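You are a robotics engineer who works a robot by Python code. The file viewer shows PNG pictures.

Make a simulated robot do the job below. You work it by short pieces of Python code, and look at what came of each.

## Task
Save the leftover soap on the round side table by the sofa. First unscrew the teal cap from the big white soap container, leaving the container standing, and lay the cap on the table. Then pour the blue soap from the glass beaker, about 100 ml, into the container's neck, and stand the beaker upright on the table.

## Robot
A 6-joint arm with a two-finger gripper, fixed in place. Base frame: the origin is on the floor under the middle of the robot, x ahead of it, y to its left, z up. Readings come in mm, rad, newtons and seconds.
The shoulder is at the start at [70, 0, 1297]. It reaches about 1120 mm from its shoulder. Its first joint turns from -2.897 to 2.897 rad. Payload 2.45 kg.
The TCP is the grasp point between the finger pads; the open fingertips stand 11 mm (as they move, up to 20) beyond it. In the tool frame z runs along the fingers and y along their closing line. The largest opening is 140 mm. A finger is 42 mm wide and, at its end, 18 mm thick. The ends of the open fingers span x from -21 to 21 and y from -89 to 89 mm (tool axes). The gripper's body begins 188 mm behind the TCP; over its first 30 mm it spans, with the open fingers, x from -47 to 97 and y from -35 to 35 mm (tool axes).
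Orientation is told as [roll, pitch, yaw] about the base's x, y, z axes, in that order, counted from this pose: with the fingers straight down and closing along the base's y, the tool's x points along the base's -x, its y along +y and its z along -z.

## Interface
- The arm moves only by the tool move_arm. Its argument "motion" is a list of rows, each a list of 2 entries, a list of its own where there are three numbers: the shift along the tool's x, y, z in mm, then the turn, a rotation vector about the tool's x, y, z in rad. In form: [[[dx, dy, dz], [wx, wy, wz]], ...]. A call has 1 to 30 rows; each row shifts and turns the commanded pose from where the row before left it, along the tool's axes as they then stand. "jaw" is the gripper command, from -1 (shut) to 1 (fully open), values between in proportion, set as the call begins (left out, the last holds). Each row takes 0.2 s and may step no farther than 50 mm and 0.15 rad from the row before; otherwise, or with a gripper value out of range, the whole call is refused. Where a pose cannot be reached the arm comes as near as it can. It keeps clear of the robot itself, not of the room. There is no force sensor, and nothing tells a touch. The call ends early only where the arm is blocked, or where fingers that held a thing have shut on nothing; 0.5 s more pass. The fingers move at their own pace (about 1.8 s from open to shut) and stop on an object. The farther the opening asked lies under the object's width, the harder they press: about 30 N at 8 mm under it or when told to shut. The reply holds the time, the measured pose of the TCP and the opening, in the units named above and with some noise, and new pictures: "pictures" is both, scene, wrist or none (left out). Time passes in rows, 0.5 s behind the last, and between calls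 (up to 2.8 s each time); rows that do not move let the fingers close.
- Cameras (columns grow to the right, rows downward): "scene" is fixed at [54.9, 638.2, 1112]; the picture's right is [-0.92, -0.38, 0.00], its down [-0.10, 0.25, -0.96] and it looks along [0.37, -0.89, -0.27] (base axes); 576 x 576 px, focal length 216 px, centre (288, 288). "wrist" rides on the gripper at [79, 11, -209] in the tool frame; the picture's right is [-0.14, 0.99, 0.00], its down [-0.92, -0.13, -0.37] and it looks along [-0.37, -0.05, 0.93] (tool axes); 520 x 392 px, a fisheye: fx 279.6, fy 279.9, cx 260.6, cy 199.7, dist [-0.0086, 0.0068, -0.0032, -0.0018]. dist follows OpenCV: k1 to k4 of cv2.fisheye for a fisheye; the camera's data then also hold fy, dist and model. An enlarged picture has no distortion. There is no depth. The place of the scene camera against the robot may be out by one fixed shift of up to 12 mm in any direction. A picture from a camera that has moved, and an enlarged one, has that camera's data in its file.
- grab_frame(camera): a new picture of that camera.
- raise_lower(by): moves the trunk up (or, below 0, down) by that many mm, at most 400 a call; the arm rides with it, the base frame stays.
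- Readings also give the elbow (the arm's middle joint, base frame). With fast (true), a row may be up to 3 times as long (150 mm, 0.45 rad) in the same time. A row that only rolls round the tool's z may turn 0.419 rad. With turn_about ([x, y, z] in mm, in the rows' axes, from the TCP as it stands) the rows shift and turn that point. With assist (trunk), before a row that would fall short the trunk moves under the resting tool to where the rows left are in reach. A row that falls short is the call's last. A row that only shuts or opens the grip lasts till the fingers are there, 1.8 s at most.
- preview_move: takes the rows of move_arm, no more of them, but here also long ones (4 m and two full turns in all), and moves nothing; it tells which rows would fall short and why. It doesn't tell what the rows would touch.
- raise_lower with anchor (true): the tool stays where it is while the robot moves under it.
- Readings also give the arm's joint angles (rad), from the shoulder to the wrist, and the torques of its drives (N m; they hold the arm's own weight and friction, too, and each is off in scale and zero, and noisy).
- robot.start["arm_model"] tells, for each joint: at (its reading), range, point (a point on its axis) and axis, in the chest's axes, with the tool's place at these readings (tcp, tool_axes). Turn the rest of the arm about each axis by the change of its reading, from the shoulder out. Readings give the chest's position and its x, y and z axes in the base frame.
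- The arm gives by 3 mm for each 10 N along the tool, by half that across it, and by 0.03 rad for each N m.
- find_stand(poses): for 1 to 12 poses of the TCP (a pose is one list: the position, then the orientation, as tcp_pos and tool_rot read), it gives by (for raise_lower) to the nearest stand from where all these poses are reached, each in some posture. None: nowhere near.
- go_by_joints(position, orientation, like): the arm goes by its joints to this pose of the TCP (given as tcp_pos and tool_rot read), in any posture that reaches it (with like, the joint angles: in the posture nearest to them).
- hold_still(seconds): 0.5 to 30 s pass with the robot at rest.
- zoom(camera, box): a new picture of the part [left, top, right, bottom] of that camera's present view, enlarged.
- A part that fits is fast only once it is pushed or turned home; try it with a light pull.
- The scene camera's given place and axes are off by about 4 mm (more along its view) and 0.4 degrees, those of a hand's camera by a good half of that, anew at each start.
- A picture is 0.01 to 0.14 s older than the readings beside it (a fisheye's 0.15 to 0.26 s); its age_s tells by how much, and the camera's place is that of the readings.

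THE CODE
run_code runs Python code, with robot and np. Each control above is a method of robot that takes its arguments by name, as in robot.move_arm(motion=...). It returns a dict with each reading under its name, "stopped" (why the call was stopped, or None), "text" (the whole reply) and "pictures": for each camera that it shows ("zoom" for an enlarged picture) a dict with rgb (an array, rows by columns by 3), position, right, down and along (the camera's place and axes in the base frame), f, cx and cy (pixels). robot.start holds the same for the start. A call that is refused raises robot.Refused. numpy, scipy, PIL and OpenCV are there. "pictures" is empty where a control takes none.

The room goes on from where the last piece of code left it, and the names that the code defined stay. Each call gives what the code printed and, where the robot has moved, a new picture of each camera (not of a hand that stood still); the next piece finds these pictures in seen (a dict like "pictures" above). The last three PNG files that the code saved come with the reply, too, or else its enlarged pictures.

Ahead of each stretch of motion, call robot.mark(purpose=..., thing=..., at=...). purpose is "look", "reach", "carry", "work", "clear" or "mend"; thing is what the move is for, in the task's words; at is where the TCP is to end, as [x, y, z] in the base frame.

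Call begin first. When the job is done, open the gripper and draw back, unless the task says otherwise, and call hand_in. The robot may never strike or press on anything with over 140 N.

Request:
begin()

```text
The code runs in /workdir/runs/start0.
t: 0.0
tcp_pos: [426.3, 184.1, 1072.3]
tool_rot: [0.0, 0.0, -0.001]
grip_width: 139.8
joint angles: [-0.476, 0.274, 0.0, 2.267, 0.0, 0.6, 0.476]
joint torques: [0.32, -20.21, 1.99, -4.86, -0.05, -0.26, -0.18]
elbow: [204.2, 69.9, 1685.3]
trunk travel left (down, up): [-107.0, 123.0]
chest position: [40.5, 0.6, 1297.0]
chest axes: [[1.0, 0.0004, 0.0], [-0.0004, 1.0, 0.0], [0.0, 0.0, 1.0]]
at 0 s; pictures: scene, wrist
```

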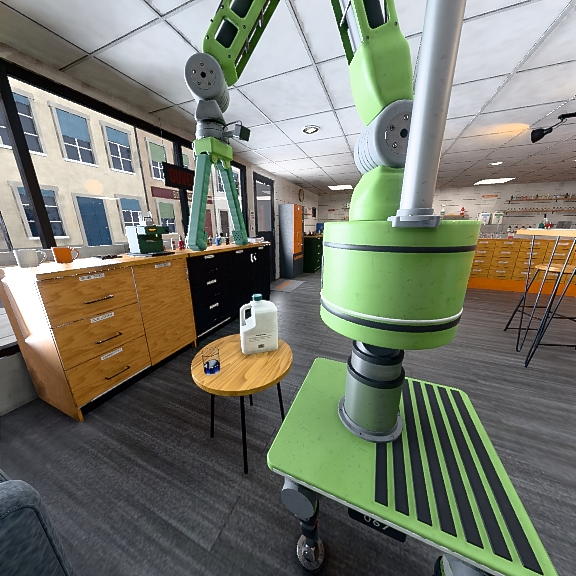

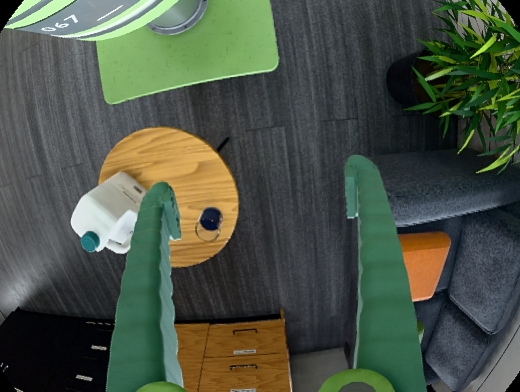

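```python
import json
from PIL import Image
print({k:v for k,v in robot.start.items() if k not in ('pictures',)})
for k,p in robot.start['pictures'].items():
    print(k,{a:b for a,b in p.items() if a!='rgb'})
z1=robot.zoom(camera='scene',box=[180,280,300,400])
print(z1['text'])
z2=robot.zoom(camera='wrist',box=[60,120,250,280])
print(z2['text'])
for z in (z1,z2):
    p=z['pictures']['zoom']; print(p['rgb'].shape,{a:b for a,b in p.items() if a!='rgb'})
```

```text
{'stopped': None, 'text': 't: 0.0\ntcp_pos: [426.3, 184.1, 1072.3]\ntool_rot: [0.0, 0.0, -0.001]\ngrip_width: 139.8\njoint angles: [-0.476, 0.274, 0.0, 2.267, 0.0, 0.6, 0.476]\njoint torques: [0.32, -20.21, 1.99, -4.86, -0.05, -0.26, -0.18]\nelbow: [204.2, 69.9, 1685.3]\ntrunk travel left (down, up): [-107.0, 123.0]\nchest position: [40.5, 0.6, 1297.0]\nchest axes: [[1.0, 0.0004, 0.0], [-0.0004, 1.0, 0.0], [0.0, 0.0, 1.0]]', 't': 0.0, 'tcp_pos': [426.3, 184.1, 1072.3], 'tool_rot': [0.0, 0.0, -0.001], 'grip_width': 139.8, 'joint angles': [-0.476, 0.274, 0.0, 2.267, 0.0, 0.6, 0.476], 'joint torques': [0.32, -20.21, 1.99, -4.86, -0.05, -0.26, -0.18], 'elbow': [204.2, 69.9, 1685.3], 'trunk travel left (down, up)': [-107.0, 123.0], 'chest position': [40.5, 0.6, 1297.0], 'chest axes': [[1.0, 0.0004, 0.0], [-0.0004, 1.0, 0.0], [0.0, 0.0, 1.0]], 'arm_model': {'at': [-0.47613, 0.27471, 0.0, 2.26648, -0.00017, 0.60022, 0.47578], 'range': [[-2.86234, 2.86234], [-1.46608, 2.05949], [0.0, 0.0], [0.03491, 2.56563], [-2.86234, 2.86234], [-2.00713, 2.00713], [-3.00197, 3.00197]], 'point': [[30.0, 0.0, -175.0], [30.0, 0.0, 0.0], [60.1, 15.5, 120.1], [164.6, 69.4, 389.5], [255.7, 116.4, 310.8], [386.8, 184.0, 95.3], [386.8, 184.0, 25.3]], 'axis': [[0.0, 0.0, -1.0], [-0.4583, 0.8888, 0.0], [0.0, 0.0, 0.0], [-0.4583, 0.8888, 0.0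], [0.5021, 0.2589, -0.8251], [-0.4584, 0.8888, -0.0001], [0.0001, 0.0, -1.0]], 'slides': [False, False, False, False, False, False, False], 'tcp': [386.8, 184.0, -224.7], 'tool_axes': [[-1.0, -0.0004, -0.0001], [-0.0004, 1.0, 0.0], [0.0001, 0.0, -1.0]]}}
scene {'position': array([  54.9,  638.2, 1112. ]), 'right': array([-0.9238, -0.3828,  0.    ]), 'down': array([-0.1023,  0.2469, -0.9636]), 'along': array([ 0.3688, -0.8902, -0.2673]), 'f': 215.6, 'cx': 288.0, 'cy': 288.0, 'age_s': 0.041}
wrist {'position': array([ 346.5,  196. , 1281.7]), 'right': array([ 1.372e-01,  9.905e-01, -9.000e-04]), 'down': array([ 0.9211, -0.1272,  0.368 ]), 'along': array([ 0.3644, -0.0513, -0.9299]), 'f': 279.6, 'cx': 260.6, 'cy': 199.7, 'fy': 279.9, 'dist': array([-0.0086,  0.0068, -0.0032, -0.0018]), 'model': 'fisheye', 'age_s': 0.193}
4.80 times; it has an f, cx and cy of its own
2.13 times; it has an f, cx and cy of its own
(576, 576, 3) {'position': array([  54.9,  638.2, 1112. ]), 'right': array([-0.9238, -0.3828,  0.    ]), 'down': array([-0.1023,  0.2469, -0.9636]), 'along': array([ 0.3688, -0.8902, -0.2673]), 'f': 1035.0, 'cx': 518.4, 'cy': 38.4, 'age_s': 0.041}
(520, 520, 3) {'position': array([ 346.5,  196. , 1281.7]), 'right': array([ 1.372e-01,  9.905e-01, -9.000e-04]), 'down': array([ 0.9211, -0.1272,  0.368 ]), 'along': array([ 0.3644, -0.0513, -0.9299]), 'f': 595.9, 'cx': 542.3, 'cy': 258.9, 'age_s': 0.193}
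at 0 s; pictures: 002_zoom.png, 003_zoom.png
```

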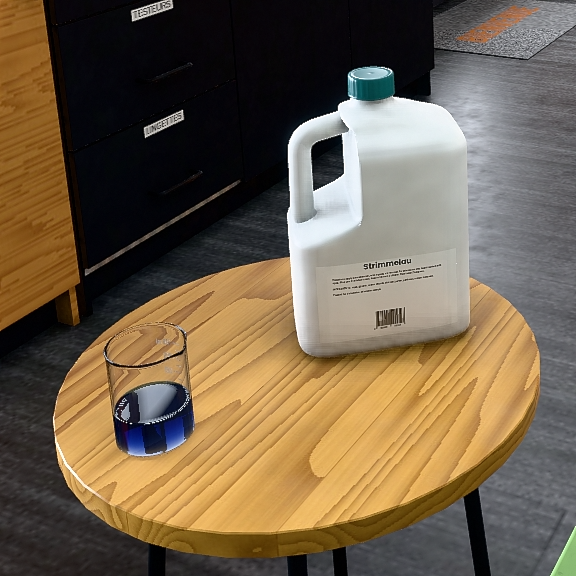

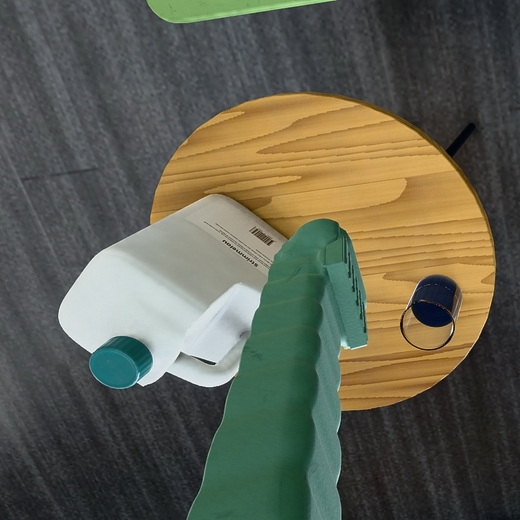

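```python
import cv2
from scipy.spatial.transform import Rotation as Rot
from scipy.optimize import least_squares
def ray(p,u,v):
    if p.get('model')=='fisheye':
        K=np.array([[p['f'],0,p['cx']],[0,p['fy'],p['cy']],[0,0,1]])
        x,y=cv2.fisheye.undistortPoints(np.array([[[u,v]]],float),K,np.array(p['dist']))[0,0]
    else:
        x=(u-p['cx'])/p['f'];y=(v-p['cy'])/p['f']
    d=np.array(p['right'])*x+np.array(p['down'])*y+np.array(p['along'])
    return np.array(p['position'],float),d/np.linalg.norm(d)
def proj(p,X):
    X=np.atleast_2d(X)-np.array(p['position'])
    c=np.stack([X@p['right'],X@p['down'],X@p['along']],1)
    if p.get('model')=='fisheye':
        K=np.array([[p['f'],0,p['cx']],[0,p['fy'],p['cy']],[0,0,1]])
        return cv2.fisheye.projectPoints(c[None].astype(float),np.zeros(3),np.zeros(3),K,np.array(p['dist']))[0][0]
    return np.stack([p['cx']+p['f']*c[:,0]/c[:,2],p['cy']+p['f']*c[:,1]/c[:,2]],1)
def tri(*obs):
    A=np.zeros((3,3));b=np.zeros(3);rs=[ray(*o) for o in obs]
    for o,d in rs:
        M=np.eye(3)-np.outer(d,d);A+=M;b+=M@o
    X=np.linalg.solve(A,b)
    return X.round(1),[round(float(np.linalg.norm(np.cross(X-o,d))),1) for o,d in rs]
def onz(p,u,v,z):
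    o,d=ray(p,u,v);return o+d*(z-o[2])/d[2]
def zm(cam,box):
    return robot.zoom(camera=cam,box=box)['pictures']['zoom']
def save(p,name):
    Image.fromarray(p['rgb'] if isinstance(p,dict) else p).save(name)
S0=z1['pictures']['zoom'];W0=z2['pictures']['zoom']
print('cap',tri((S0,370.5,73),(W0,113,368)))
print('beaker rim',tri((S0,146,344),(W0,427,326)))
S1=zm('scene',[230,285,290,345]); save(S1,'a.png')
S2=zm('scene',[190,338,235,383]); save(S2,'b.png')
W2=zm('wrist',[180,195,240,255]); save(W2,'c.png')
W1=zm('wrist',[60,165,160,265])
```

```text
cap (array([ 594.3, -256.4,  787.8]), [1.3, 1.3])
beaker rim (array([690. ,  -4.5, 590. ]), [0.4, 0.4])
at 0 s; pictures: a.png, b.png, c.png
```

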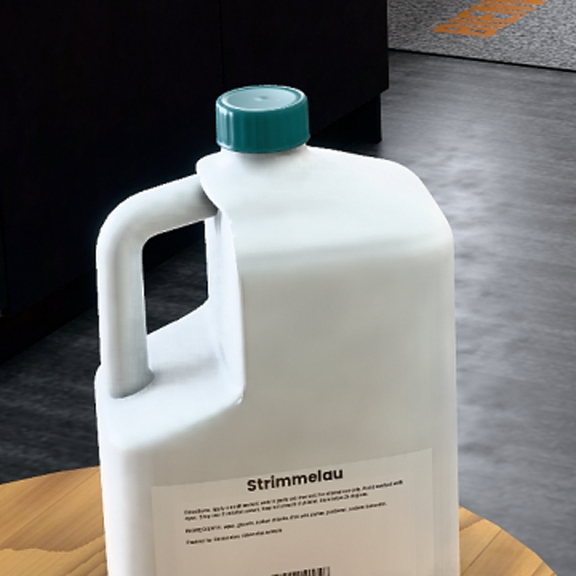

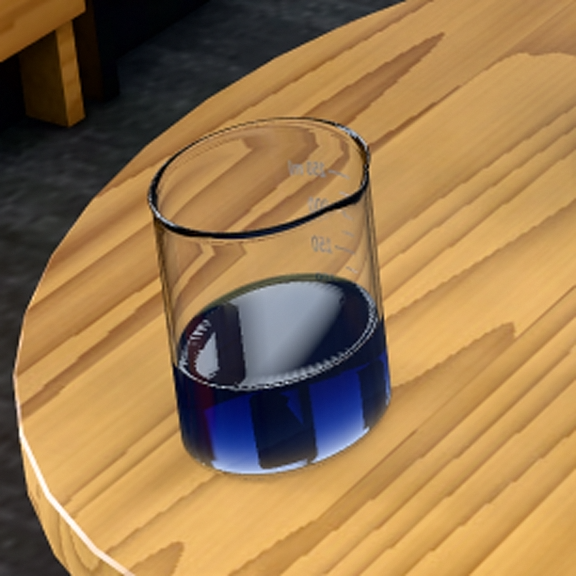

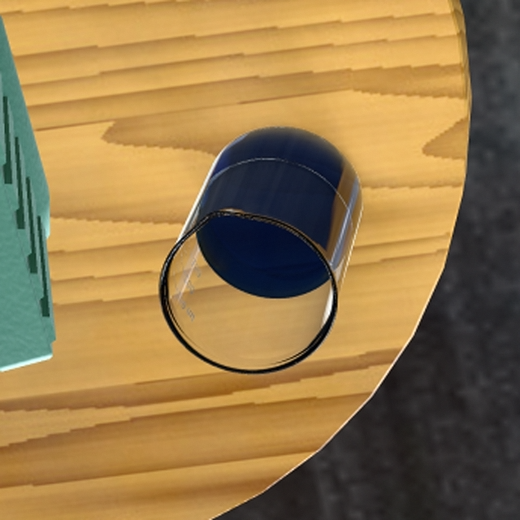

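```python
def circ(c,r,n=200):
    a=np.linspace(0,2*np.pi,n);return np.stack([c[0]+r*np.cos(a),c[1]+r*np.sin(a),np.full(n,c[2])],1)
def fitcirc(obs,x0):
    def res(x):
        out=[]
        for p,pts in obs:
            for u,v in pts:
                o,d=ray(p,u,v)
                C=circ(x[:3],x[3],1500)
                P=onz(p,u,v,x[2])
                s=np.sign(np.hypot(*(P[:2]-x[:2]))-x[3])
                out.append(s*np.min(np.linalg.norm(np.cross(C-o,d),axis=1)))
        return np.array(out)
    r=least_squares(res,x0,diff_step=1e-3,x_scale=1);return r.x.round(1),r.fun.round(1)
def fitc2(obs,x0):
    def res(x):
        return np.array([np.hypot(*(onz(p,u,v,x[2])[:2]-x[:2]))-x[3] for p,pts in obs for u,v in pts])
    r=least_squares(res,x0);return r.x.round(1),r.fun.round(1)
print('table',fitc2([(S0,[(54,425),(80,356),(150,300),(240,265),(500,297),(540,365),(510,434),(440,487),(340,524),(275,533),(180,529),(100,497),(65,462)]),
  (W0,[(151,210),(175,152),(230,108),(305,92),(390,112),(450,160),(485,215),(495,270),(475,340),(430,387),(370,409)])],[570,-120,500,225]))
print('rim',fitc2([(S2,[(150,200),(175,155),(230,125),(290,118),(345,128),(368,155),(250,230),(200,234),(165,222)]),(W2,[(161,295),(175,337),(210,364),(250,372),(300,357),(330,322),(336,295),(322,250),(290,224),(175,250)])],[690,-4,590,35]))
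save(W1,'a.png')
S3=zm('scene',[240,285,276,321]); save(S3,'b.png')
S4=zm('scene',[232,312,284,364]); save(S4,'c.png')
```

```text
table (array([ 625.4, -157.2,  494.6,  243.9]), array([-1.8, -1.6,  0.9,  4.7, -0.9,  1.3,  0.4,  0.2,  1.7,  1.4,  2.3,
       -0.1, -0.8, -0.7, -1.9, -2.7, -1. ,  1.8, -0.3,  0.9, -0.6, -3.2,
       -1. ,  0.9]))
rim (array([689.4,  -3.6, 591.3,  35.6]), array([-0.5, -0.6,  1.7, -0.1, -0.4, -0. , -0.5,  1.4,  0.5, -0.6,  1. ,
        0.9, -0. , -1.3, -1.3, -0.5,  0.9,  0.8, -1.5]))
at 0 s; pictures: a.png, b.png, c.png
```

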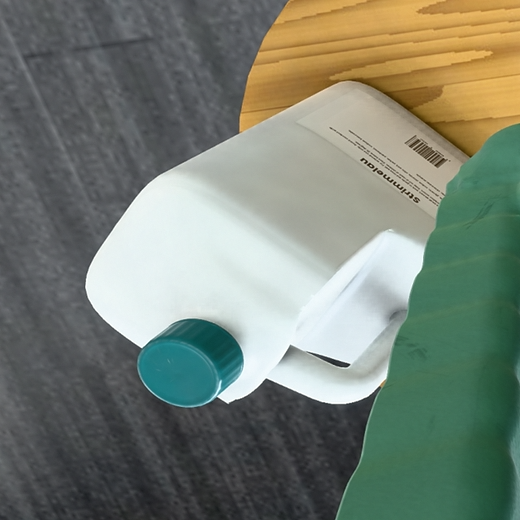

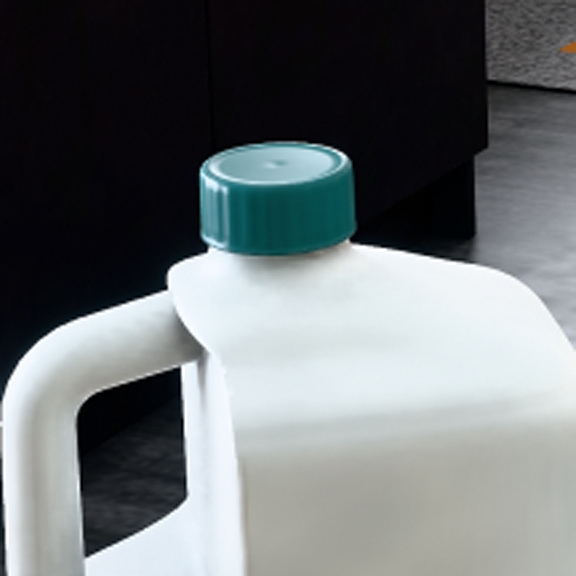

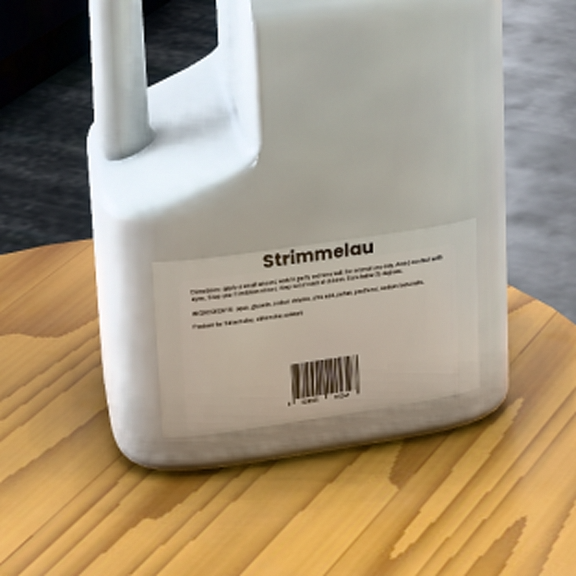

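```python
print('captop',fitc2([(S3,[(200,172),(225,150),(280,142),(330,146),(352,162),(320,180),(270,186),(225,183)]),(W1,[(138,362),(146,345),(168,338),(200,350),(220,380),(212,400),(188,407),(155,395)])],[594,-256,788,21]))
print('capcentre',tri((S3,276,164),(W1,179,372)))
print('spout',tri((S2,333,206),(W2,222,211)))
print(onz(S2,333,206,591),onz(W2,222,211,591))
print('base edge',onz(S4,160,470,495),onz(S4,480,420,495))
G1=zm('scene',[160,120,290,250]); save(G1,'a.png')
G2=zm('scene',[180,195,255,270]); save(G2,'b.png')
G3=zm('wrist',[120,130,400,392]); save(G3,'c.png')
AM=robot.start['arm_model']
def fk(q,chest=np.array([40.5,0.6,1297.0]),full=False):
    R=np.eye(3);t=np.zeros(3);pts=[]
    for i in range(7):
        a=np.array(AM['axis'][i],float);p=np.array(AM['point'][i],float)
        pts.append(R@p+t+chest)
        if np.linalg.norm(a)<.5: continue
        Ri=Rot.from_rotvec(a/np.linalg.norm(a)*(q[i]-AM['at'][i])).as_matrix()
        t=t+R@(p-Ri@p);R=R@Ri
    P=R@np.array(AM['tcp'])+t+chest;T=R@np.array(AM['tool_axes']).T
    return (P,T,pts) if full else (P,T)
R0=np.diag([-1.,1,-1])
def R_of(rpy): return Rot.from_euler('xyz',rpy).as_matrix()@R0
def rpy_of(R): return Rot.from_matrix(R@R0.T).as_euler('xyz')
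def ik(P,R,q0,chest=np.array([40.5,0.6,1297.0])):
    idx=[0,1,3,4,5,6]
    def f(x):
        q=np.zeros(7);q[idx]=x;p,T=fk(q,chest)
        return np.r_[p-P,300*Rot.from_matrix(T@R.T).as_rotvec()]
    r=least_squares(f,np.array(q0)[idx]);q=np.zeros(7);q[idx]=r.x
    return q,np.linalg.norm(r.fun)
print(fk(robot.start['joint angles']))
print(ik(np.array([594,-256,777]),R0,robot.start['joint angles']))
```

```text
captop (array([ 594.5, -255.8,  787.9,   23.2]), array([-1.1, -1.4,  0.1,  2. ,  2.5,  1.3, -0.2, -0.7, -2. , -1.7, -1.2,
       -0.8,  1.2,  1.6,  0.7, -0.4]))
capcentre (array([ 593.7, -255.3,  787.9]), [1.6, 1.6])
spout (array([657.2,  -6.5, 584.7]), [3.0, 3.0])
[652.91895722   2.34418738 591.        ] [651.89930326  -6.27798059 591.        ]
base edge [ 618.48909033 -171.50800914  495.        ] [ 501.43335134 -265.56846379  495.        ]
(array([ 427.23029309,  184.53993758, 1072.45495891]), array([[-9.99999993e-01,  9.02080406e-05,  4.20439199e-04],
       [ 9.03229211e-05,  1.00000004e+00,  2.73187199e-04],
       [-4.20414572e-04,  2.73265169e-04, -9.99999879e-01]]))
(array([ 4.55714119e-01,  1.14049356e+00,  0.00000000e+00,  1.59574412e+00,
       -1.02290048e-04,  4.05261194e-01, -4.55708654e-01]), np.float64(3.655383808296206e-13))
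at 0 s; pictures: a.png, b.png, c.png
```

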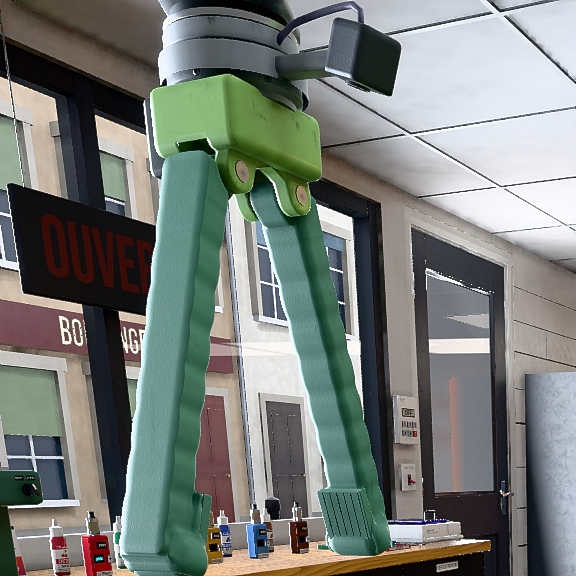

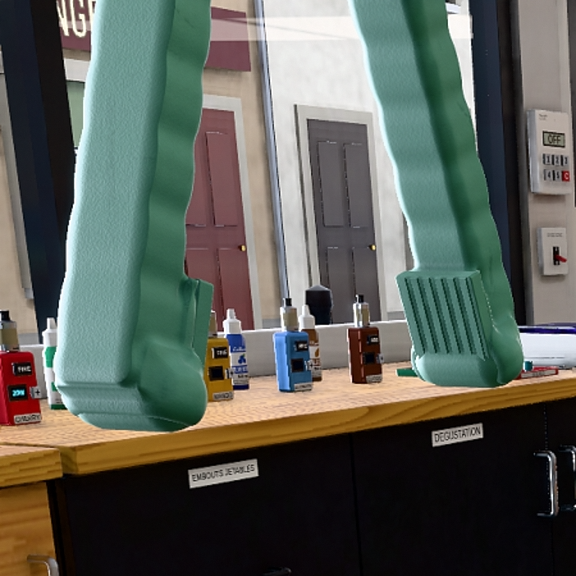

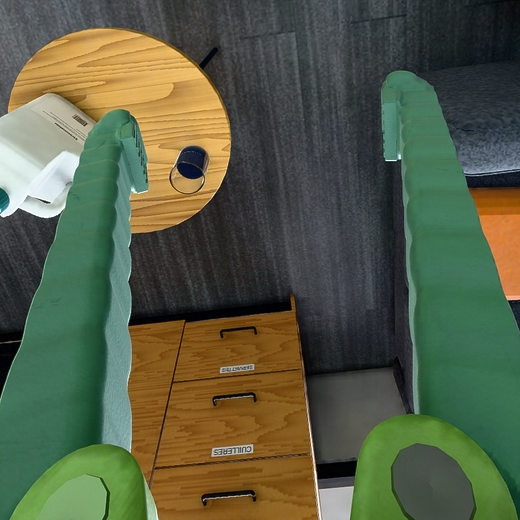

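```python
G4=zm('wrist',[135,175,205,245]); save(G4,'a.png')
G5=zm('wrist',[325,150,395,220]); save(G5,'b.png')
P0=np.array(robot.start['tcp_pos'])
def onx(p,u,v,x):
    o,d=ray(p,u,v);return o+d*(x-o[0])/d[0]
tl=lambda X:(R0.T@(X-P0)).round(1)
for n,uv,xt in [('padTL',(397,275),-14),('padTR',(460,273),14),('padBL',(421,350),-14),('padBR',(486,358),14),('near pad top',(213,285),14),('near pad bot',(205,365),14)]:
    print(n,tl(onx(G2,*uv,P0[0]-xt)))
for n,uv,xt in [('piv1',(242,171),25),('piv2',(301,196),25)]:
    print(n,tl(onx(G1,*uv,P0[0]-xt)))
print(tl(tri((G1,242,171),(G3,432,487))[0]),tl(tri((G1,301,196),(G3,70,510))[0]))
print(proj(G2,P0))
```

```text
padTL [-14.  -63.5 -32.6]
padTR [ 14.  -62.7 -33.4]
padBL [-14.  -75.1  -5.2]
padBR [ 14.  -76.1  -2.9]
near pad top [ 14.   61.6 -31.2]
near pad bot [14.  68.  -8.7]
piv1 [  25.    31.6 -184.4]
piv2 [  25.   -13.9 -184.3]
[  21.5   25.4 -184.3] [  24.1  -17.6 -184.2]
[[321.42847205 378.5231722 ]]
at 0 s; pictures: a.png, b.png
```

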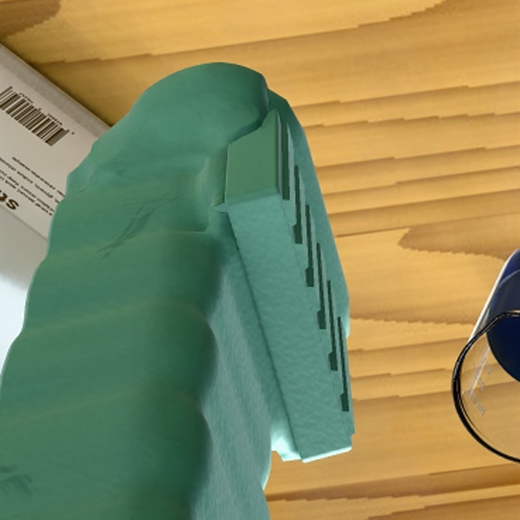

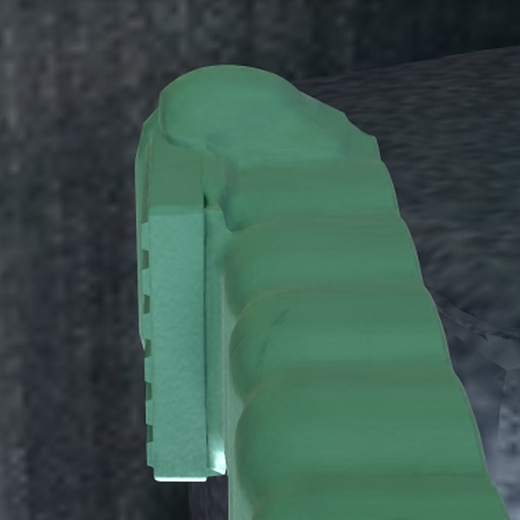

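```python
np.set_printoptions(suppress=True,precision=2,linewidth=160)
def Rz(a): return Rot.from_rotvec([0,0,a]).as_matrix()
def tiltR(saz,th):
    s=np.array([np.cos(saz),np.sin(saz),0]);return Rot.from_rotvec(np.cross([0,0,1],s)*th).as_matrix()
D=np.radians
neck=np.array([594,-256,800.])
for dz in (0,-100):
  ch=np.array([40.5,.6,1297+dz])
  for lean in (0,10):
   for saz in (150,170,190,211):
    # camera on the side away from the spout
    q=np.array([0.4,1.1,0,1.6,0,.4,2.5]);out=[]
    for th in range(0,111,10):
        Rb=tiltR(D(saz),D(th))@Rz(D(saz))
        R=Rb@Rot.from_rotvec([0,-D(lean),0]).as_matrix()@R0
        P=neck+Rb@np.array([-39,0,-35])+[0,0,max(0,60-th)*1.5]
        q,e=ik(P,R,q,ch)
        if th in(0,60,110): out.append(np.degrees(q[[0,1,3,4,5,6]]).round().astype(int))
    print(dz,lean,saz,*out)
  for lean in (0,10,15):
    R=Rz(D(188))@Rot.from_rotvec([0,-D(lean),0]).as_matrix()@R0
    q,e=ik(np.array([690,-4,558]),R,[0,1.3,0,1,0,.5,3],ch);print('grasp',lean,np.degrees(q),e)
```

```text
0 0 150 [ 26  59  87   0  33 184] [ 24  76 118   6 -74 182] [  23  110   87    9 -127  183]
0 0 170 [ 25  59  88   0  33 165] [ 36  76 117 156  71  -6] [ 40 109  85 146 122  -8]
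0 0 190 [ 24  59  89   0  32 146] [ 45  76 109 127  63  -4] [ 51 109  75 117 112  -4]
0 0 211 [ 23  58  91   0  31 126] [49 77 97 97 59  7] [ 55 112  56  98 109  13]
0 10 150 [ 27  65  74   1  51 183] [ 24  69 119   5 -58 181] [  22  103   99    9 -122  183]
0 10 170 [ 24  65  74  -3  50 168] [ 34  69 117 158  56  -3] [ 41 102  97 145 116 -11]
0 10 190 [ 21  64  78  -7  47 154] [ 41  69 111 129  50   0] [ 53 101  87 115 104  -8]
0 10 211 [ 19  61  83 -11  42 139] [ 45  71 100  96  48  11] [ 57 102  70  94 100   8]
grasp 0 [  0.42  97.91   0.    54.56  -0.01  27.52 171.57] 1.0813852311166343e-13
grasp 10 [ -0.27 109.19   0.    26.98  -1.67  53.75 173.36] 5.799567584560555e-13
grasp 15 [ -0.56 116.21   0.    11.46  -2.1   65.43 173.62] 13.17649977328984
-100 0 150 [ 26  49  90   0  41 184] [ 24  61 129   6 -70 181] [  23   96  105    9 -132  184]
-100 0 170 [ 25  49  90   0  41 165] [ 36  61 127 156  67  -4] [ 40  96 103 144 126 -12]
-100 0 190 [ 24  48  92   0  40 146] [ 45  61 119 126  60   0] [ 51  94  94 116 114  -8]
-100 0 211 [ 23  47  94   0  39 126] [ 49  63 106  94  59  12] [ 55  96  78  96 109   6]
-100 10 150 [ 27  56  77   1  58 183] [ 24  54 128   6 -52 180] [  22   90  115    9 -125  184]
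-100 10 170 [ 24  55  77  -3  57 168] [ 34  54 126 156  50   0] [ 41  89 113 144 118 -13]
-100 10 190 [ 21  54  81  -6  54 153] [ 41  55 119 125  47   6] [ 53  87 104 115 105 -10]
-100 10 211 [ 19  51  86 -10  50 137] [ 45  58 108  92  48  18] [ 57  88  87  93 100   5]
grasp 0 [  0.42  83.1    0.    71.36  -0.01  25.54 171.58] 5.547892401970734e-13
grasp 10 [ -0.27  89.55   0.    54.42  -1.87  45.94 173.68] 5.482881861029136e-12
grasp 15 [ -0.57  94.92   0.    42.23  -2.27  57.74 174.03] 4.2199553629750705e-13
at 0 s; pictures: none, as the robot has not moved
```

```python
cur={'P':np.array(robot.start['tcp_pos'],float),'R':R_of(robot.start['tool_rot'])}
last=None
def rows_of(poses):
    P,R=cur['P'],cur['R'];rows=[]
    for p,r in poses:
        rows.append([(R.T@(np.array(p)-P)).tolist(),Rot.from_matrix(R.T@r).as_rotvec().tolist()]);P,R=np.array(p,float),r
    return rows
def jaw_of(w): return float(np.clip(w/70-1,-1,1))
def go(poses,w=None,pictures=None,quiet=False):
    global last
    rows=rows_of(poses);kw={}
    if w is not None: kw['jaw']=jaw_of(w)
    if pictures: kw['pictures']=pictures
    r=robot.move_arm(motion=rows,**kw);last=r
    cur['P'],cur['R']=np.array(poses[-1][0],float),poses[-1][1]
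    if not quiet or r['stopped']:
        print('t',r['t'],'stopped',r['stopped'],'tcp',r['tcp_pos'],'err',np.array(r['tcp_pos'])-cur['P'],'roterr deg',np.degrees(Rot.from_matrix(R_of(r['tool_rot'])@cur['R'].T).as_rotvec()),'grip',r['grip_width'])
        print('  q',r['joint angles'],'tau',r['joint torques'])
    if r['stopped']: print(r['text'])
    return r
def ease(n,k=4):
    v=np.minimum(np.minimum(np.arange(1,n+1),np.arange(n,0,-1))/k,1.0);return np.cumsum(v)/v.sum()
def bez(pts,u):
    pts=[np.array(p,float) for p in pts]
    while len(pts)>1: pts=[a*(1-u)+b*u for a,b in zip(pts,pts[1:])]
    return pts[0]
def chk(poses):
    rows=rows_of(poses)
    print('n',len(rows),'max step',max(np.linalg.norm(r[0]) for r in rows),max(np.linalg.norm(r[1]) for r in rows))
    print(robot.preview_move(motion=rows)['text'])
Y0=-3.39
A=cur['P'].copy();B=np.array([594,-255.5,835])
poses=[(bez([A,[594,-255,980],B],u),Rz(Y0*u)@R0) for u in ease(27,4)]
chk(poses)
robot.mark(purpose='reach',thing='teal cap',at=[594,-255.5,782])
r=go(poses,w=80)
```

```text
n 27 max step 36.80156591322065 0.1412500000000004
every row is in reach
t 5.9 stopped None tcp [594.6, -255.6, 834.2] err [ 0.6 -0.1 -0.8] roterr deg [ 0.15 -0.1   0.22] grip 80.1
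  q [0.452, 1.023, 0.0, 1.655, 0.005, 0.463, 2.929] tau [0.83, -36.87, 1.96, -4.21, 0.04, -0.29, -0.18]
at 6 s; pictures: scene, wrist
```

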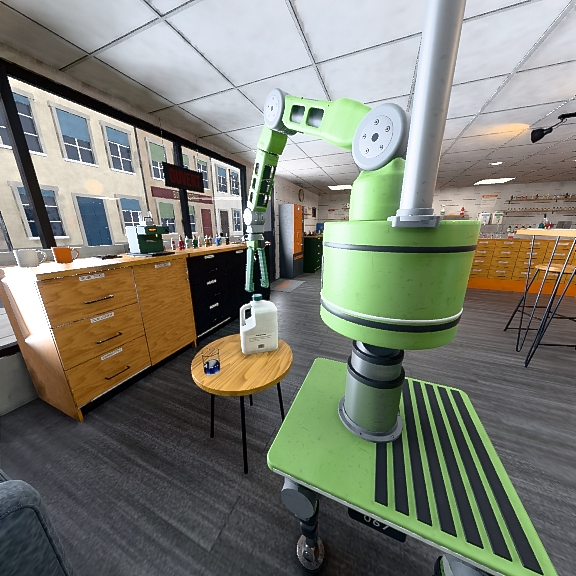

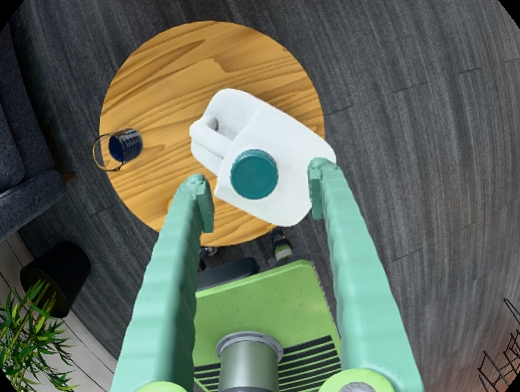

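```python
Wa=zm('wrist',[175,100,345,270]); save(Wa,'a.png')
Sa=zm('scene',[234,265,282,313]); save(Sa,'b.png')
Wb=zm('wrist',[85,115,155,185]); save(Wb,'c.png')
print(proj(Wa,[594,-255.5,788]),proj(Wa,last['tcp_pos']),proj(Sa,last['tcp_pos']))
print(last['text'])
```

```text
[[263.54 249.54]] [[263.15 296.5 ]] [[269.37 256.15]]
t: 5.9
tcp_pos: [594.6, -255.6, 834.2]
tool_rot: [-0.003, 0.001, 2.897]
grip_width: 80.1
joint angles: [0.452, 1.023, 0.0, 1.655, 0.005, 0.463, 2.929]
joint torques: [0.83, -36.87, 1.96, -4.21, 0.04, -0.29, -0.18]
elbow: [409.4, -167.4, 1480.7]
joints allow a turn about the tool's z of: [0.0, -5.934]
trunk travel left (down, up): [-107.0, 123.0]
chest position: [40.5, 0.6, 1297.0]
chest axes: [[1.0, 0.0, 0.0], [0.0, 1.0, 0.0], [0.0, 0.0, 1.0]]
at 6 s; pictures: a.png, b.png, c.png
```

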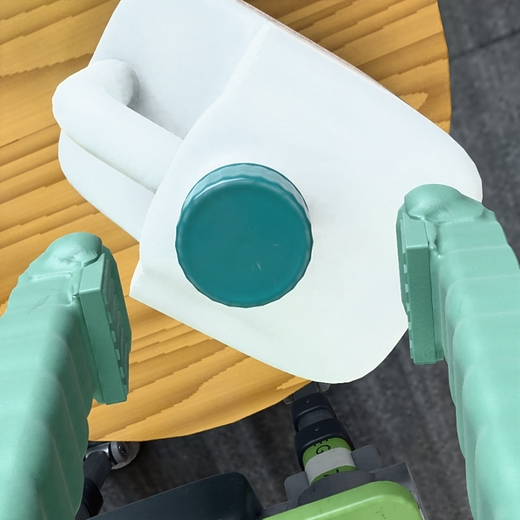

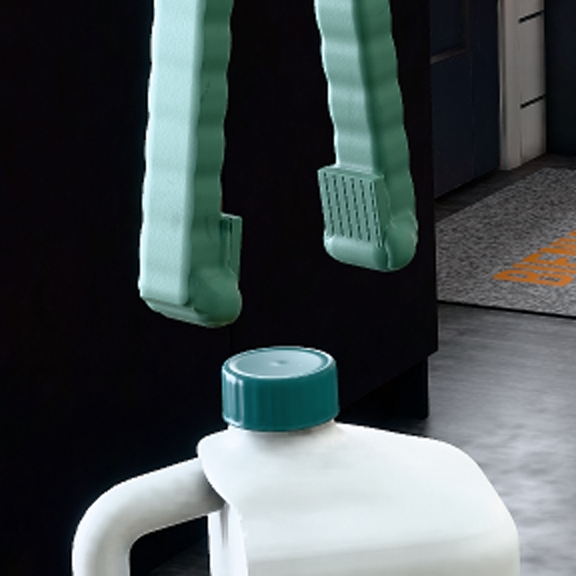

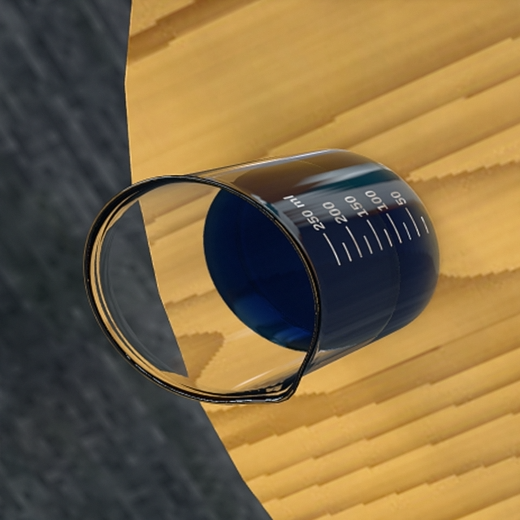

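```python
Pm=np.array(last['tcp_pos']);Rm=R_of(last['tool_rot'])
def tool_onz(p,u,v,z,Pm,Rm):
    o,d=ray(p,u,v);o=Rm.T@(o-Pm);d=Rm.T@d;return o+d*(z-o[2])/d[2]
print('cam in tool',Rm.T@(Wa['position']-Pm))
for z in (-26,-22,-18):
    c=np.array([tool_onz(Wa,u,v,z,Pm,Rm) for u,v in [(101,291),(128,400),(404,248),(412,363)]]);print(z,c[:,:2].ravel(),c.mean(0))
cappts=[(176,240),(187,205),(215,181),(246,175),(285,190),(308,222),(312,245),(301,278),(275,300),(243,307),(210,298),(185,273)]
for z in (784,788,792):
    X=np.array([onz(Wa,u,v,z)[:2] for u,v in cappts]);r=least_squares(lambda x:np.hypot(*(X-x[:2]).T)-x[2],[594,-255,22]);print(z,r.x)
print('wrist-wrist',tri((Wa,244,241),(W1,179,372)),'wrist-scene',tri((Wa,244,241),(Sa,280,363)))
# scene: far pad rear corners & near pad
for t in ([14,36,-22],[-14,36,-22],[-14,-36,-22],[0,0,0]):
    print(t,proj(Sa,Pm+Rm@np.array(t)))
print('spout',tri((Wb,290,401),(W2,222,209)))
rimb=[(84,255),(100,212),(135,183),(180,175),(230,188),(280,222),(312,270),(321,315),(312,355),(210,400),(160,385),(115,345),(90,300)]
rim2=[(160,295),(174,338),(210,365),(250,374),(301,358),(331,323),(338,295),(323,249),(291,223),(174,249)]
print(fitc2([(Wb,rimb),(W2,rim2)],[690,-4,590,35]))
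```

```text
cam in tool [  78.23   10.1  -208.15]
-26 [ 16.69 -38.   -13.86 -37.42  17.49  36.53 -13.38  36.36] [  1.73  -0.63 -26.  ]
-22 [ 15.33 -39.06 -15.89 -38.47  16.16  37.11 -15.39  36.94] [  0.05  -0.87 -22.  ]
-18 [ 13.98 -40.12 -17.91 -39.51  14.82  37.69 -17.41  37.52] [ -1.63  -1.11 -18.  ]
784 [ 597.4  -249.63   23.21]
788 [ 598.49 -250.18   22.85]
792 [ 599.58 -250.72   22.49]
wrist-wrist (array([ 596.9, -252.2,  788.1]), [2.8, 2.8]) wrist-scene (array([ 595.2, -252.9,  787.7]), [4.6, 4.6])
[14, 36, -22] [[303.82 183.53]]
[-14, 36, -22] [[352.48 192.86]]
[-14, -36, -22] [[228.49 226.77]]
[0, 0, 0] [[269.37 256.15]]
spout (array([650.2,  -3.6, 597. ]), [1.9, 1.9])
(array([688.6,   0.2, 600.1,  35.3]), array([ 2.4,  2.4,  2.3,  1.6,  0.5, -0.3, -1.1, -1.8, -2.4, -2.5, -0.5,  0.5,  1.7,  1.5,  1.3, -0.8, -2.4, -4.6, -3.6, -1.5,  1.8,  3.3,  2.2]))
at 6 s; pictures: none, as the robot has not moved
```

```python
for p in (Wa,Wb,seen['wrist'],W0,W1,W2,G4): print(p['position'],np.array(p['along'])*100,np.array(p['right'])*100)
g=robot.grab_frame(camera='wrist');print(g.keys(),g['text'])
Sb=zm('scene',[240,272,276,308]); save(Sb,'a.png')
Wc=zm('wrist',[180,165,250,245]); save(Wc,'b.png')
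Wd=zm('wrist',[280,150,350,230]); save(Wd,'c.png')
print(fk(last['joint angles']))
```

```text
[ 667.7 -284.9 1042.4] [-33.93  13.79 -93.05] [-37.26 -92.8   -0.16]
[ 667.7 -284.9 1042.4] [-33.93  13.79 -93.05] [-37.26 -92.8   -0.16]
[ 667.7 -284.9 1042.4] [-33.93  13.79 -93.05] [-37.26 -92.8   -0.16]
[ 346.5  196.  1281.7] [ 36.44  -5.13 -92.99] [13.72 99.05 -0.09]
[ 346.5  196.  1281.7] [ 36.44  -5.13 -92.99] [13.72 99.05 -0.09]
[ 346.5  196.  1281.7] [ 36.44  -5.13 -92.99] [13.72 99.05 -0.09]
[ 346.5  196.  1281.7] [ 36.44  -5.13 -92.99] [13.72 99.05 -0.09]
dict_keys(['stopped', 'text', 'taken', 'pictures']) taken
(array([ 595.92, -253.7 ,  833.86]), array([[ 0.97, -0.24,  0.  ],
       [-0.24, -0.97,  0.  ],
       [ 0.  , -0.  , -1.  ]]))
at 6 s; pictures: a.png, b.png, c.png
```

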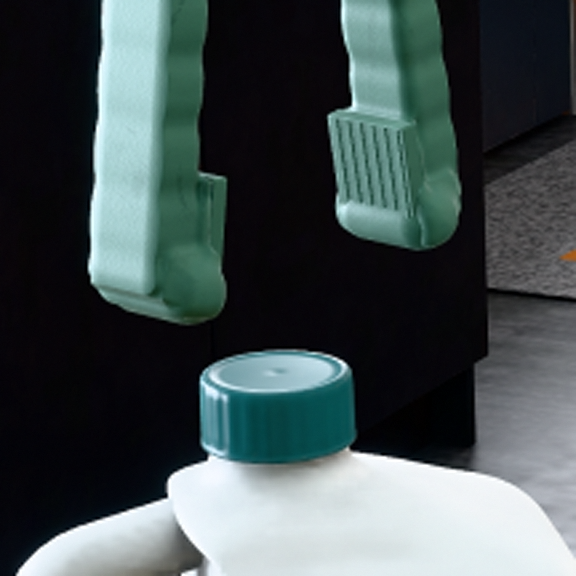

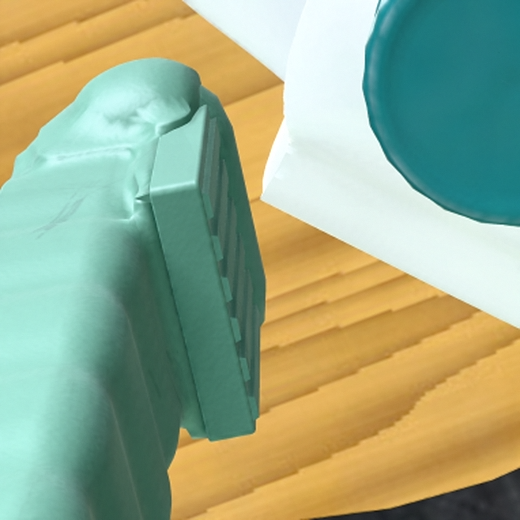

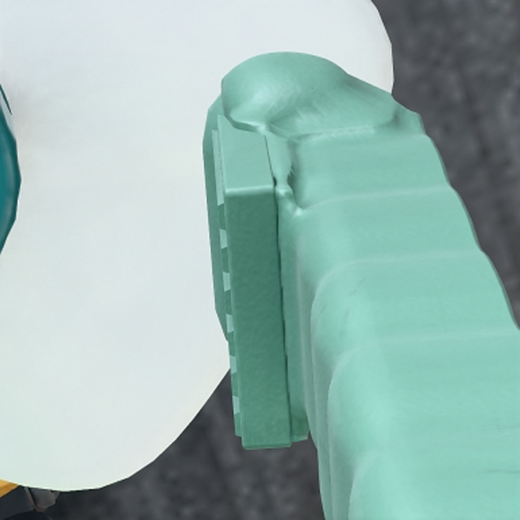

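```python
ST={0:(P0,R_of(robot.start['tool_rot'])),1:(Pm.copy(),Rm.copy())}
Wfull1=seen['wrist']
def corr(p,c):
    B=np.stack([p['right'],p['down'],p['along']],1);q=dict(p)
    q['position']=np.array(p['position'])+B@c[:3];B2=B@Rot.from_rotvec(c[3:6]*1e-3).as_matrix()
    q['right'],q['down'],q['along']=B2.T;return q
def perr(p,uv,X):
    o,d=ray(p,*uv);e=(X-o)-d*((X-o)@d);return [e@p['right'],e@p['down']]
def cerr(p,uv,c):
    o,d=ray(p,*uv);P=o+d*(c[2]-o[2])/d[2];v=P[:2]-c[:2];n=np.linalg.norm(v);t=np.array([-v[1],v[0],0])/n
    m=np.cross(d,t);m/=np.linalg.norm(m);return (n-c[3])*abs(m[:2]@v/n)
names={'cs':np.zeros(6),'cw':np.zeros(6),'n0':np.zeros(6),'n1':np.zeros(6),'cap':[596,-252,788,23],'rim':[689,-2,592,36],'sp':[651,-4,592],'pad':[15,62,-32,37,-23],'tab':[625,-157,495,244]}
def unpack(x):
    o={};i=0
    for k,v in names.items(): o[k]=x[i:i+len(v)];i+=len(v)
    return o
tabS=[(54,425),(80,356),(150,300),(500,297),(540,365),(510,434),(440,487),(340,524),(275,533),(180,529),(100,497),(65,462)]
tabW=[(151,210),(175,152),(230,108),(305,92),(390,112),(450,160),(485,215),(495,270),(475,340),(430,387),(370,409)]
def res(x):
    v=unpack(x);r=[]
    s=lambda p:corr(p,v['cs']);w0=lambda p:corr(p,v['cw']+v['n0']);w1=lambda p:corr(p,v['cw']+v['n1'])
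    r+=list(v['cs']/[6,6,8,5,5,5])+list(v['cw']/[1.5,1.5,2.5,3,3,3])+list(v['n0']/[.6,.6,.6,2,2,2])+list(v['n1']/[.6,.6,.6,2,2,2])
    e=[]
    e+=perr(s(Sb),(276,371),v['cap'][:3])+perr(w0(W1),(179,372),v['cap'][:3])
    e+=[cerr(w1(Wa),uv,v['cap']-[0,0,1.5,0]) for uv in cappts]
    e+=[cerr(s(Sb),uv,v['cap']-[0,0,1.5,0]) for uv in [(200,380),(353,372)]]
    h,y0,z0,y1,z1_=v['pad']
    T=lambda k,t:ST[k][0]+ST[k][1]@np.array(t)
    e+=perr(w1(Wc),(199,190),T(1,[h,-y1,z1_]))+perr(w1(Wc),(256,433),T(1,[-h,-y1,z1_]))+perr(w1(Wd),(224,193),T(1,[h,y1,z1_]))+perr(w1(Wd),(242,449),T(1,[-h,y1,z1_]))
    e+=perr(w0(G4),(277,197),T(0,[h,-y0,z0]))+perr(w0(G4),(352,449),T(0,[-h,-y0,z0]))+perr(w0(G5),(149,211),T(0,[h,y0,z0]))+perr(w0(G5),(154,481),T(0,[-h,y0,z0]))
    e+=perr(s(Sb),(329,114),T(1,[h,y1,z1_]))+perr(s(Sb),(397,127),T(1,[-h,y1,z1_]))+perr(s(Sb),(225,176),T(1,[-h,-y1,z1_]))
    e+=perr(s(G2),(397,275),T(0,[-h,-y0,z0]))+perr(s(G2),(461,273),T(0,[h,-y0,z0]))
    e+=perr(w1(Wb),(290,401),v['sp'])+perr(w0(W2),(222,209),v['sp'])
    e+=[cerr(w1(Wb),uv,v['rim']) for uv in rimb]+[cerr(w0(W2),uv,v['rim']) for uv in rim2]
    e+=[cerr(s(S2),uv,v['rim']) for uv in [(148,200),(175,153),(230,125),(290,117),(345,126),(371,155),(250,232),(200,237),(163,224)]]
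    e+=[.5*cerr(s(S0),uv,v['tab']) for uv in tabS]+[.5*cerr(w0(W0),uv,v['tab']) for uv in tabW]
    return np.r_[r,np.array(e)/0.5]
x0=np.concatenate([np.array(v,float) for v in names.values()])
sol=least_squares(res,x0,loss='soft_l1');V=unpack(sol.x)
sd=unpack(np.sqrt(np.diag(np.linalg.inv(sol.jac.T@sol.jac))))
for k in V: print(k,V[k],sd[k])
print(sol.fun[24:]*.5)
```

```text
cs [ 0.8  -2.3  11.77 -4.49 -7.69  0.06] [2.65 4.11 4.06 2.91 2.26 2.14]
cw [-0.77  1.51  1.65  1.07  5.2   2.21] [0.83 1.3  2.85 2.02 3.06 2.52]
n0 [-0.69  0.49  0.17  0.06  0.85 -0.28] [0.73 0.7  0.62 1.74 1.96 1.8 ]
n1 [ 0.42 -0.23 -0.08  0.39  0.38  1.27] [0.66 0.59 0.59 1.94 1.85 2.37]
cap [ 596.21 -250.65  786.86   23.02] [0.42 0.43 3.64 0.27]
rim [689.37   0.91 594.33  35.52] [1.14 0.94 4.28 0.22]
sp [650.91  -2.36 592.59] [1.11 1.08 4.49]
pad [ 15.27  62.45 -29.72  37.39 -24.6 ] [0.29 0.75 3.17 0.47 3.49]
tab [ 624.74 -148.93  500.08  239.85] [1.29 1.47 4.68 1.15]
[-0.25  0.35 -0.12  0.26 -0.04  0.04  0.29  0.3  -0.21 -0.39 -0.13 -0.05 -0.08 -0.04 -0.03 -0.16  0.03  0.91  0.   -0.27 -0.21 -0.36 -0.09  0.39  0.02 -0.36
  0.08 -0.06 -0.39 -0.16 -0.11  1.04 -0.1  -0.01 -0.26 -0.09  0.75  0.11  0.18 -0.33 -0.57 -0.3   1.86  0.34 -1.03 -0.28 -0.3  -0.55  0.2  -0.    0.02 -0.14
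 -0.53 -0.21 -0.02  0.   -0.09 -1.02 -0.07 -0.24  0.01 -0.19  1.17  0.74  0.34 -1.19 -1.23 -0.16  1.1   1.16 -0.77 -0.21  0.13  0.72  0.09 -0.01  0.44 -0.05
  1.25  0.78 -0.28 -0.01  0.43 -1.04  0.06 -0.24 -0.32  0.13  0.07  0.52 -0.05 -0.08  0.42 -0.01 -0.49  0.14  1.16 -0.06  0.44 -0.22 -1.27 -0.04  0.82]
at 6 s; pictures: none, as the robot has not moved
```

```python
CAP=np.array([596.0,-250.7,781.5])
A=cur['P'].copy()
poses=[(bez([A,[CAP[0],CAP[1],815],CAP],u),Rz(Y0)@R0) for u in ease(5,2)]
robot.mark(purpose='reach',thing='teal cap',at=CAP.tolist())
r=go(poses,w=66)
r=go([(CAP,Rz(Y0)@R0)],w=0)
Sc=zm('scene',[228,280,303,355]); save(Sc,'a.png')
Sd=zm('scene',[240,278,276,314]); save(Sd,'b.png')
We=zm('wrist',[175,100,345,270]); save(We,'c.png')
```

```text
t 7.4 stopped None tcp [596.9, -249.6, 781.3] err [ 0.9  1.1 -0.2] roterr deg [ 0.15 -0.1   0.22] grip 66.4
  q [0.445, 1.131, 0.0, 1.6, 0.005, 0.408, 2.937] tau [-0.13, -37.96, 2.04, -3.59, 0.03, -0.37, -0.21]
t 8.8 stopped None tcp [597.0, -249.4, 781.3] err [ 1.   1.3 -0.2] roterr deg [ 0.12 -0.21  0.22] grip 46.8
  q [0.443, 1.131, 0.0, 1.602, 0.005, 0.407, 2.936] tau [0.25, -37.32, 1.77, -3.58, -0.08, -0.18, -0.16]
at 9 s; pictures: scene, wrist, a.png, b.png, c.png
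```

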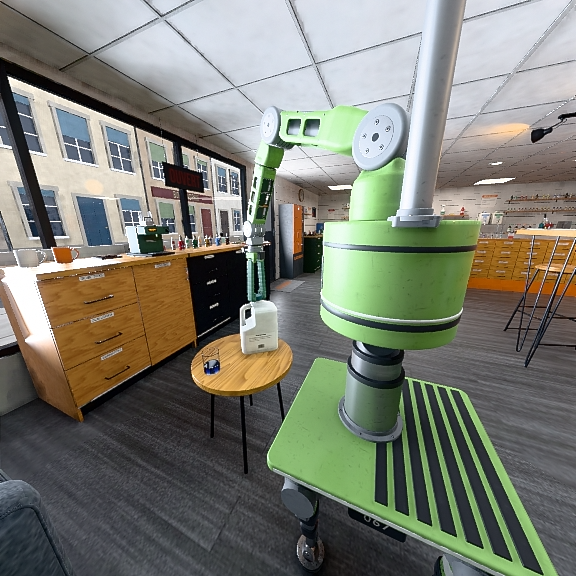

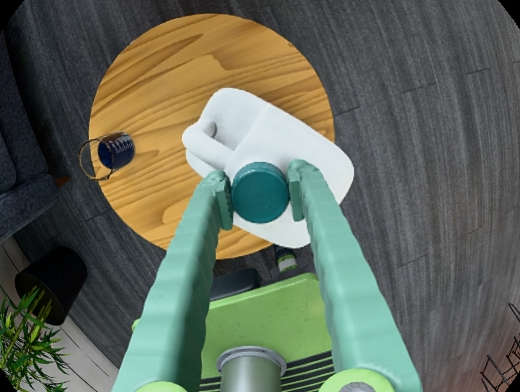

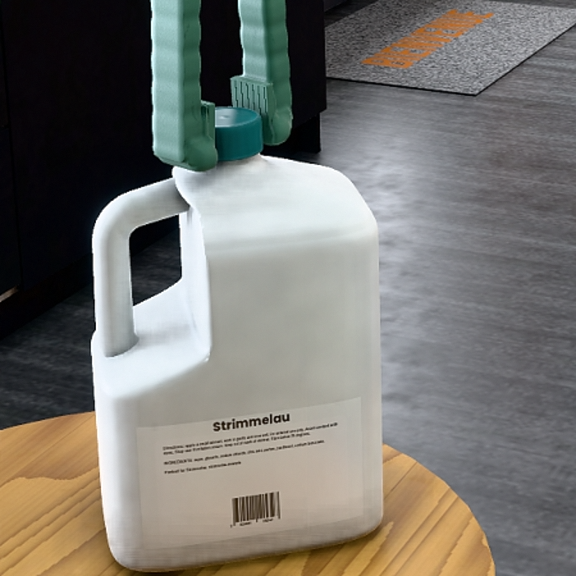

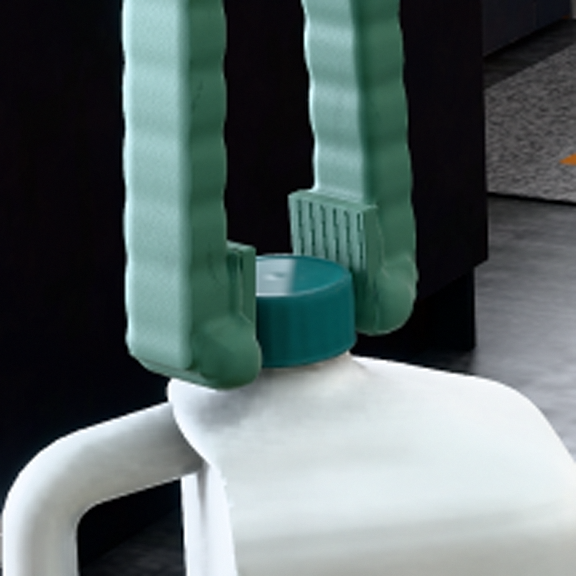

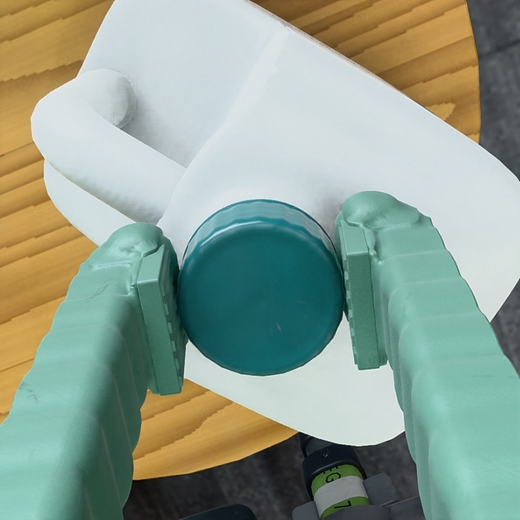

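```python
robot.mark(purpose='work',thing='teal cap',at=CAP.tolist())
r=go([(CAP,Rz(Y0+a)@R0) for a in (.06,.14,.22,.30)])
Se=zm('scene',[228,280,303,355]); save(np.hstack([Sc['rgb'],Se['rgb']]),'a.png')
Wf=zm('wrist',[175,100,345,270]); save(np.hstack([We['rgb'],Wf['rgb']]),'b.png')
```

```text
t 10.0 stopped None tcp [596.7, -250.1, 781.3] err [ 0.7  0.6 -0.2] roterr deg [ 0.18 -0.11 -0.06] grip 46.8
  q [0.445, 1.131, 0.0, 1.6, 0.007, 0.408, 2.639] tau [0.09, -37.38, 1.49, -3.92, -0.09, -0.49, -0.29]
at 10 s; pictures: scene, wrist, a.png, b.png
```

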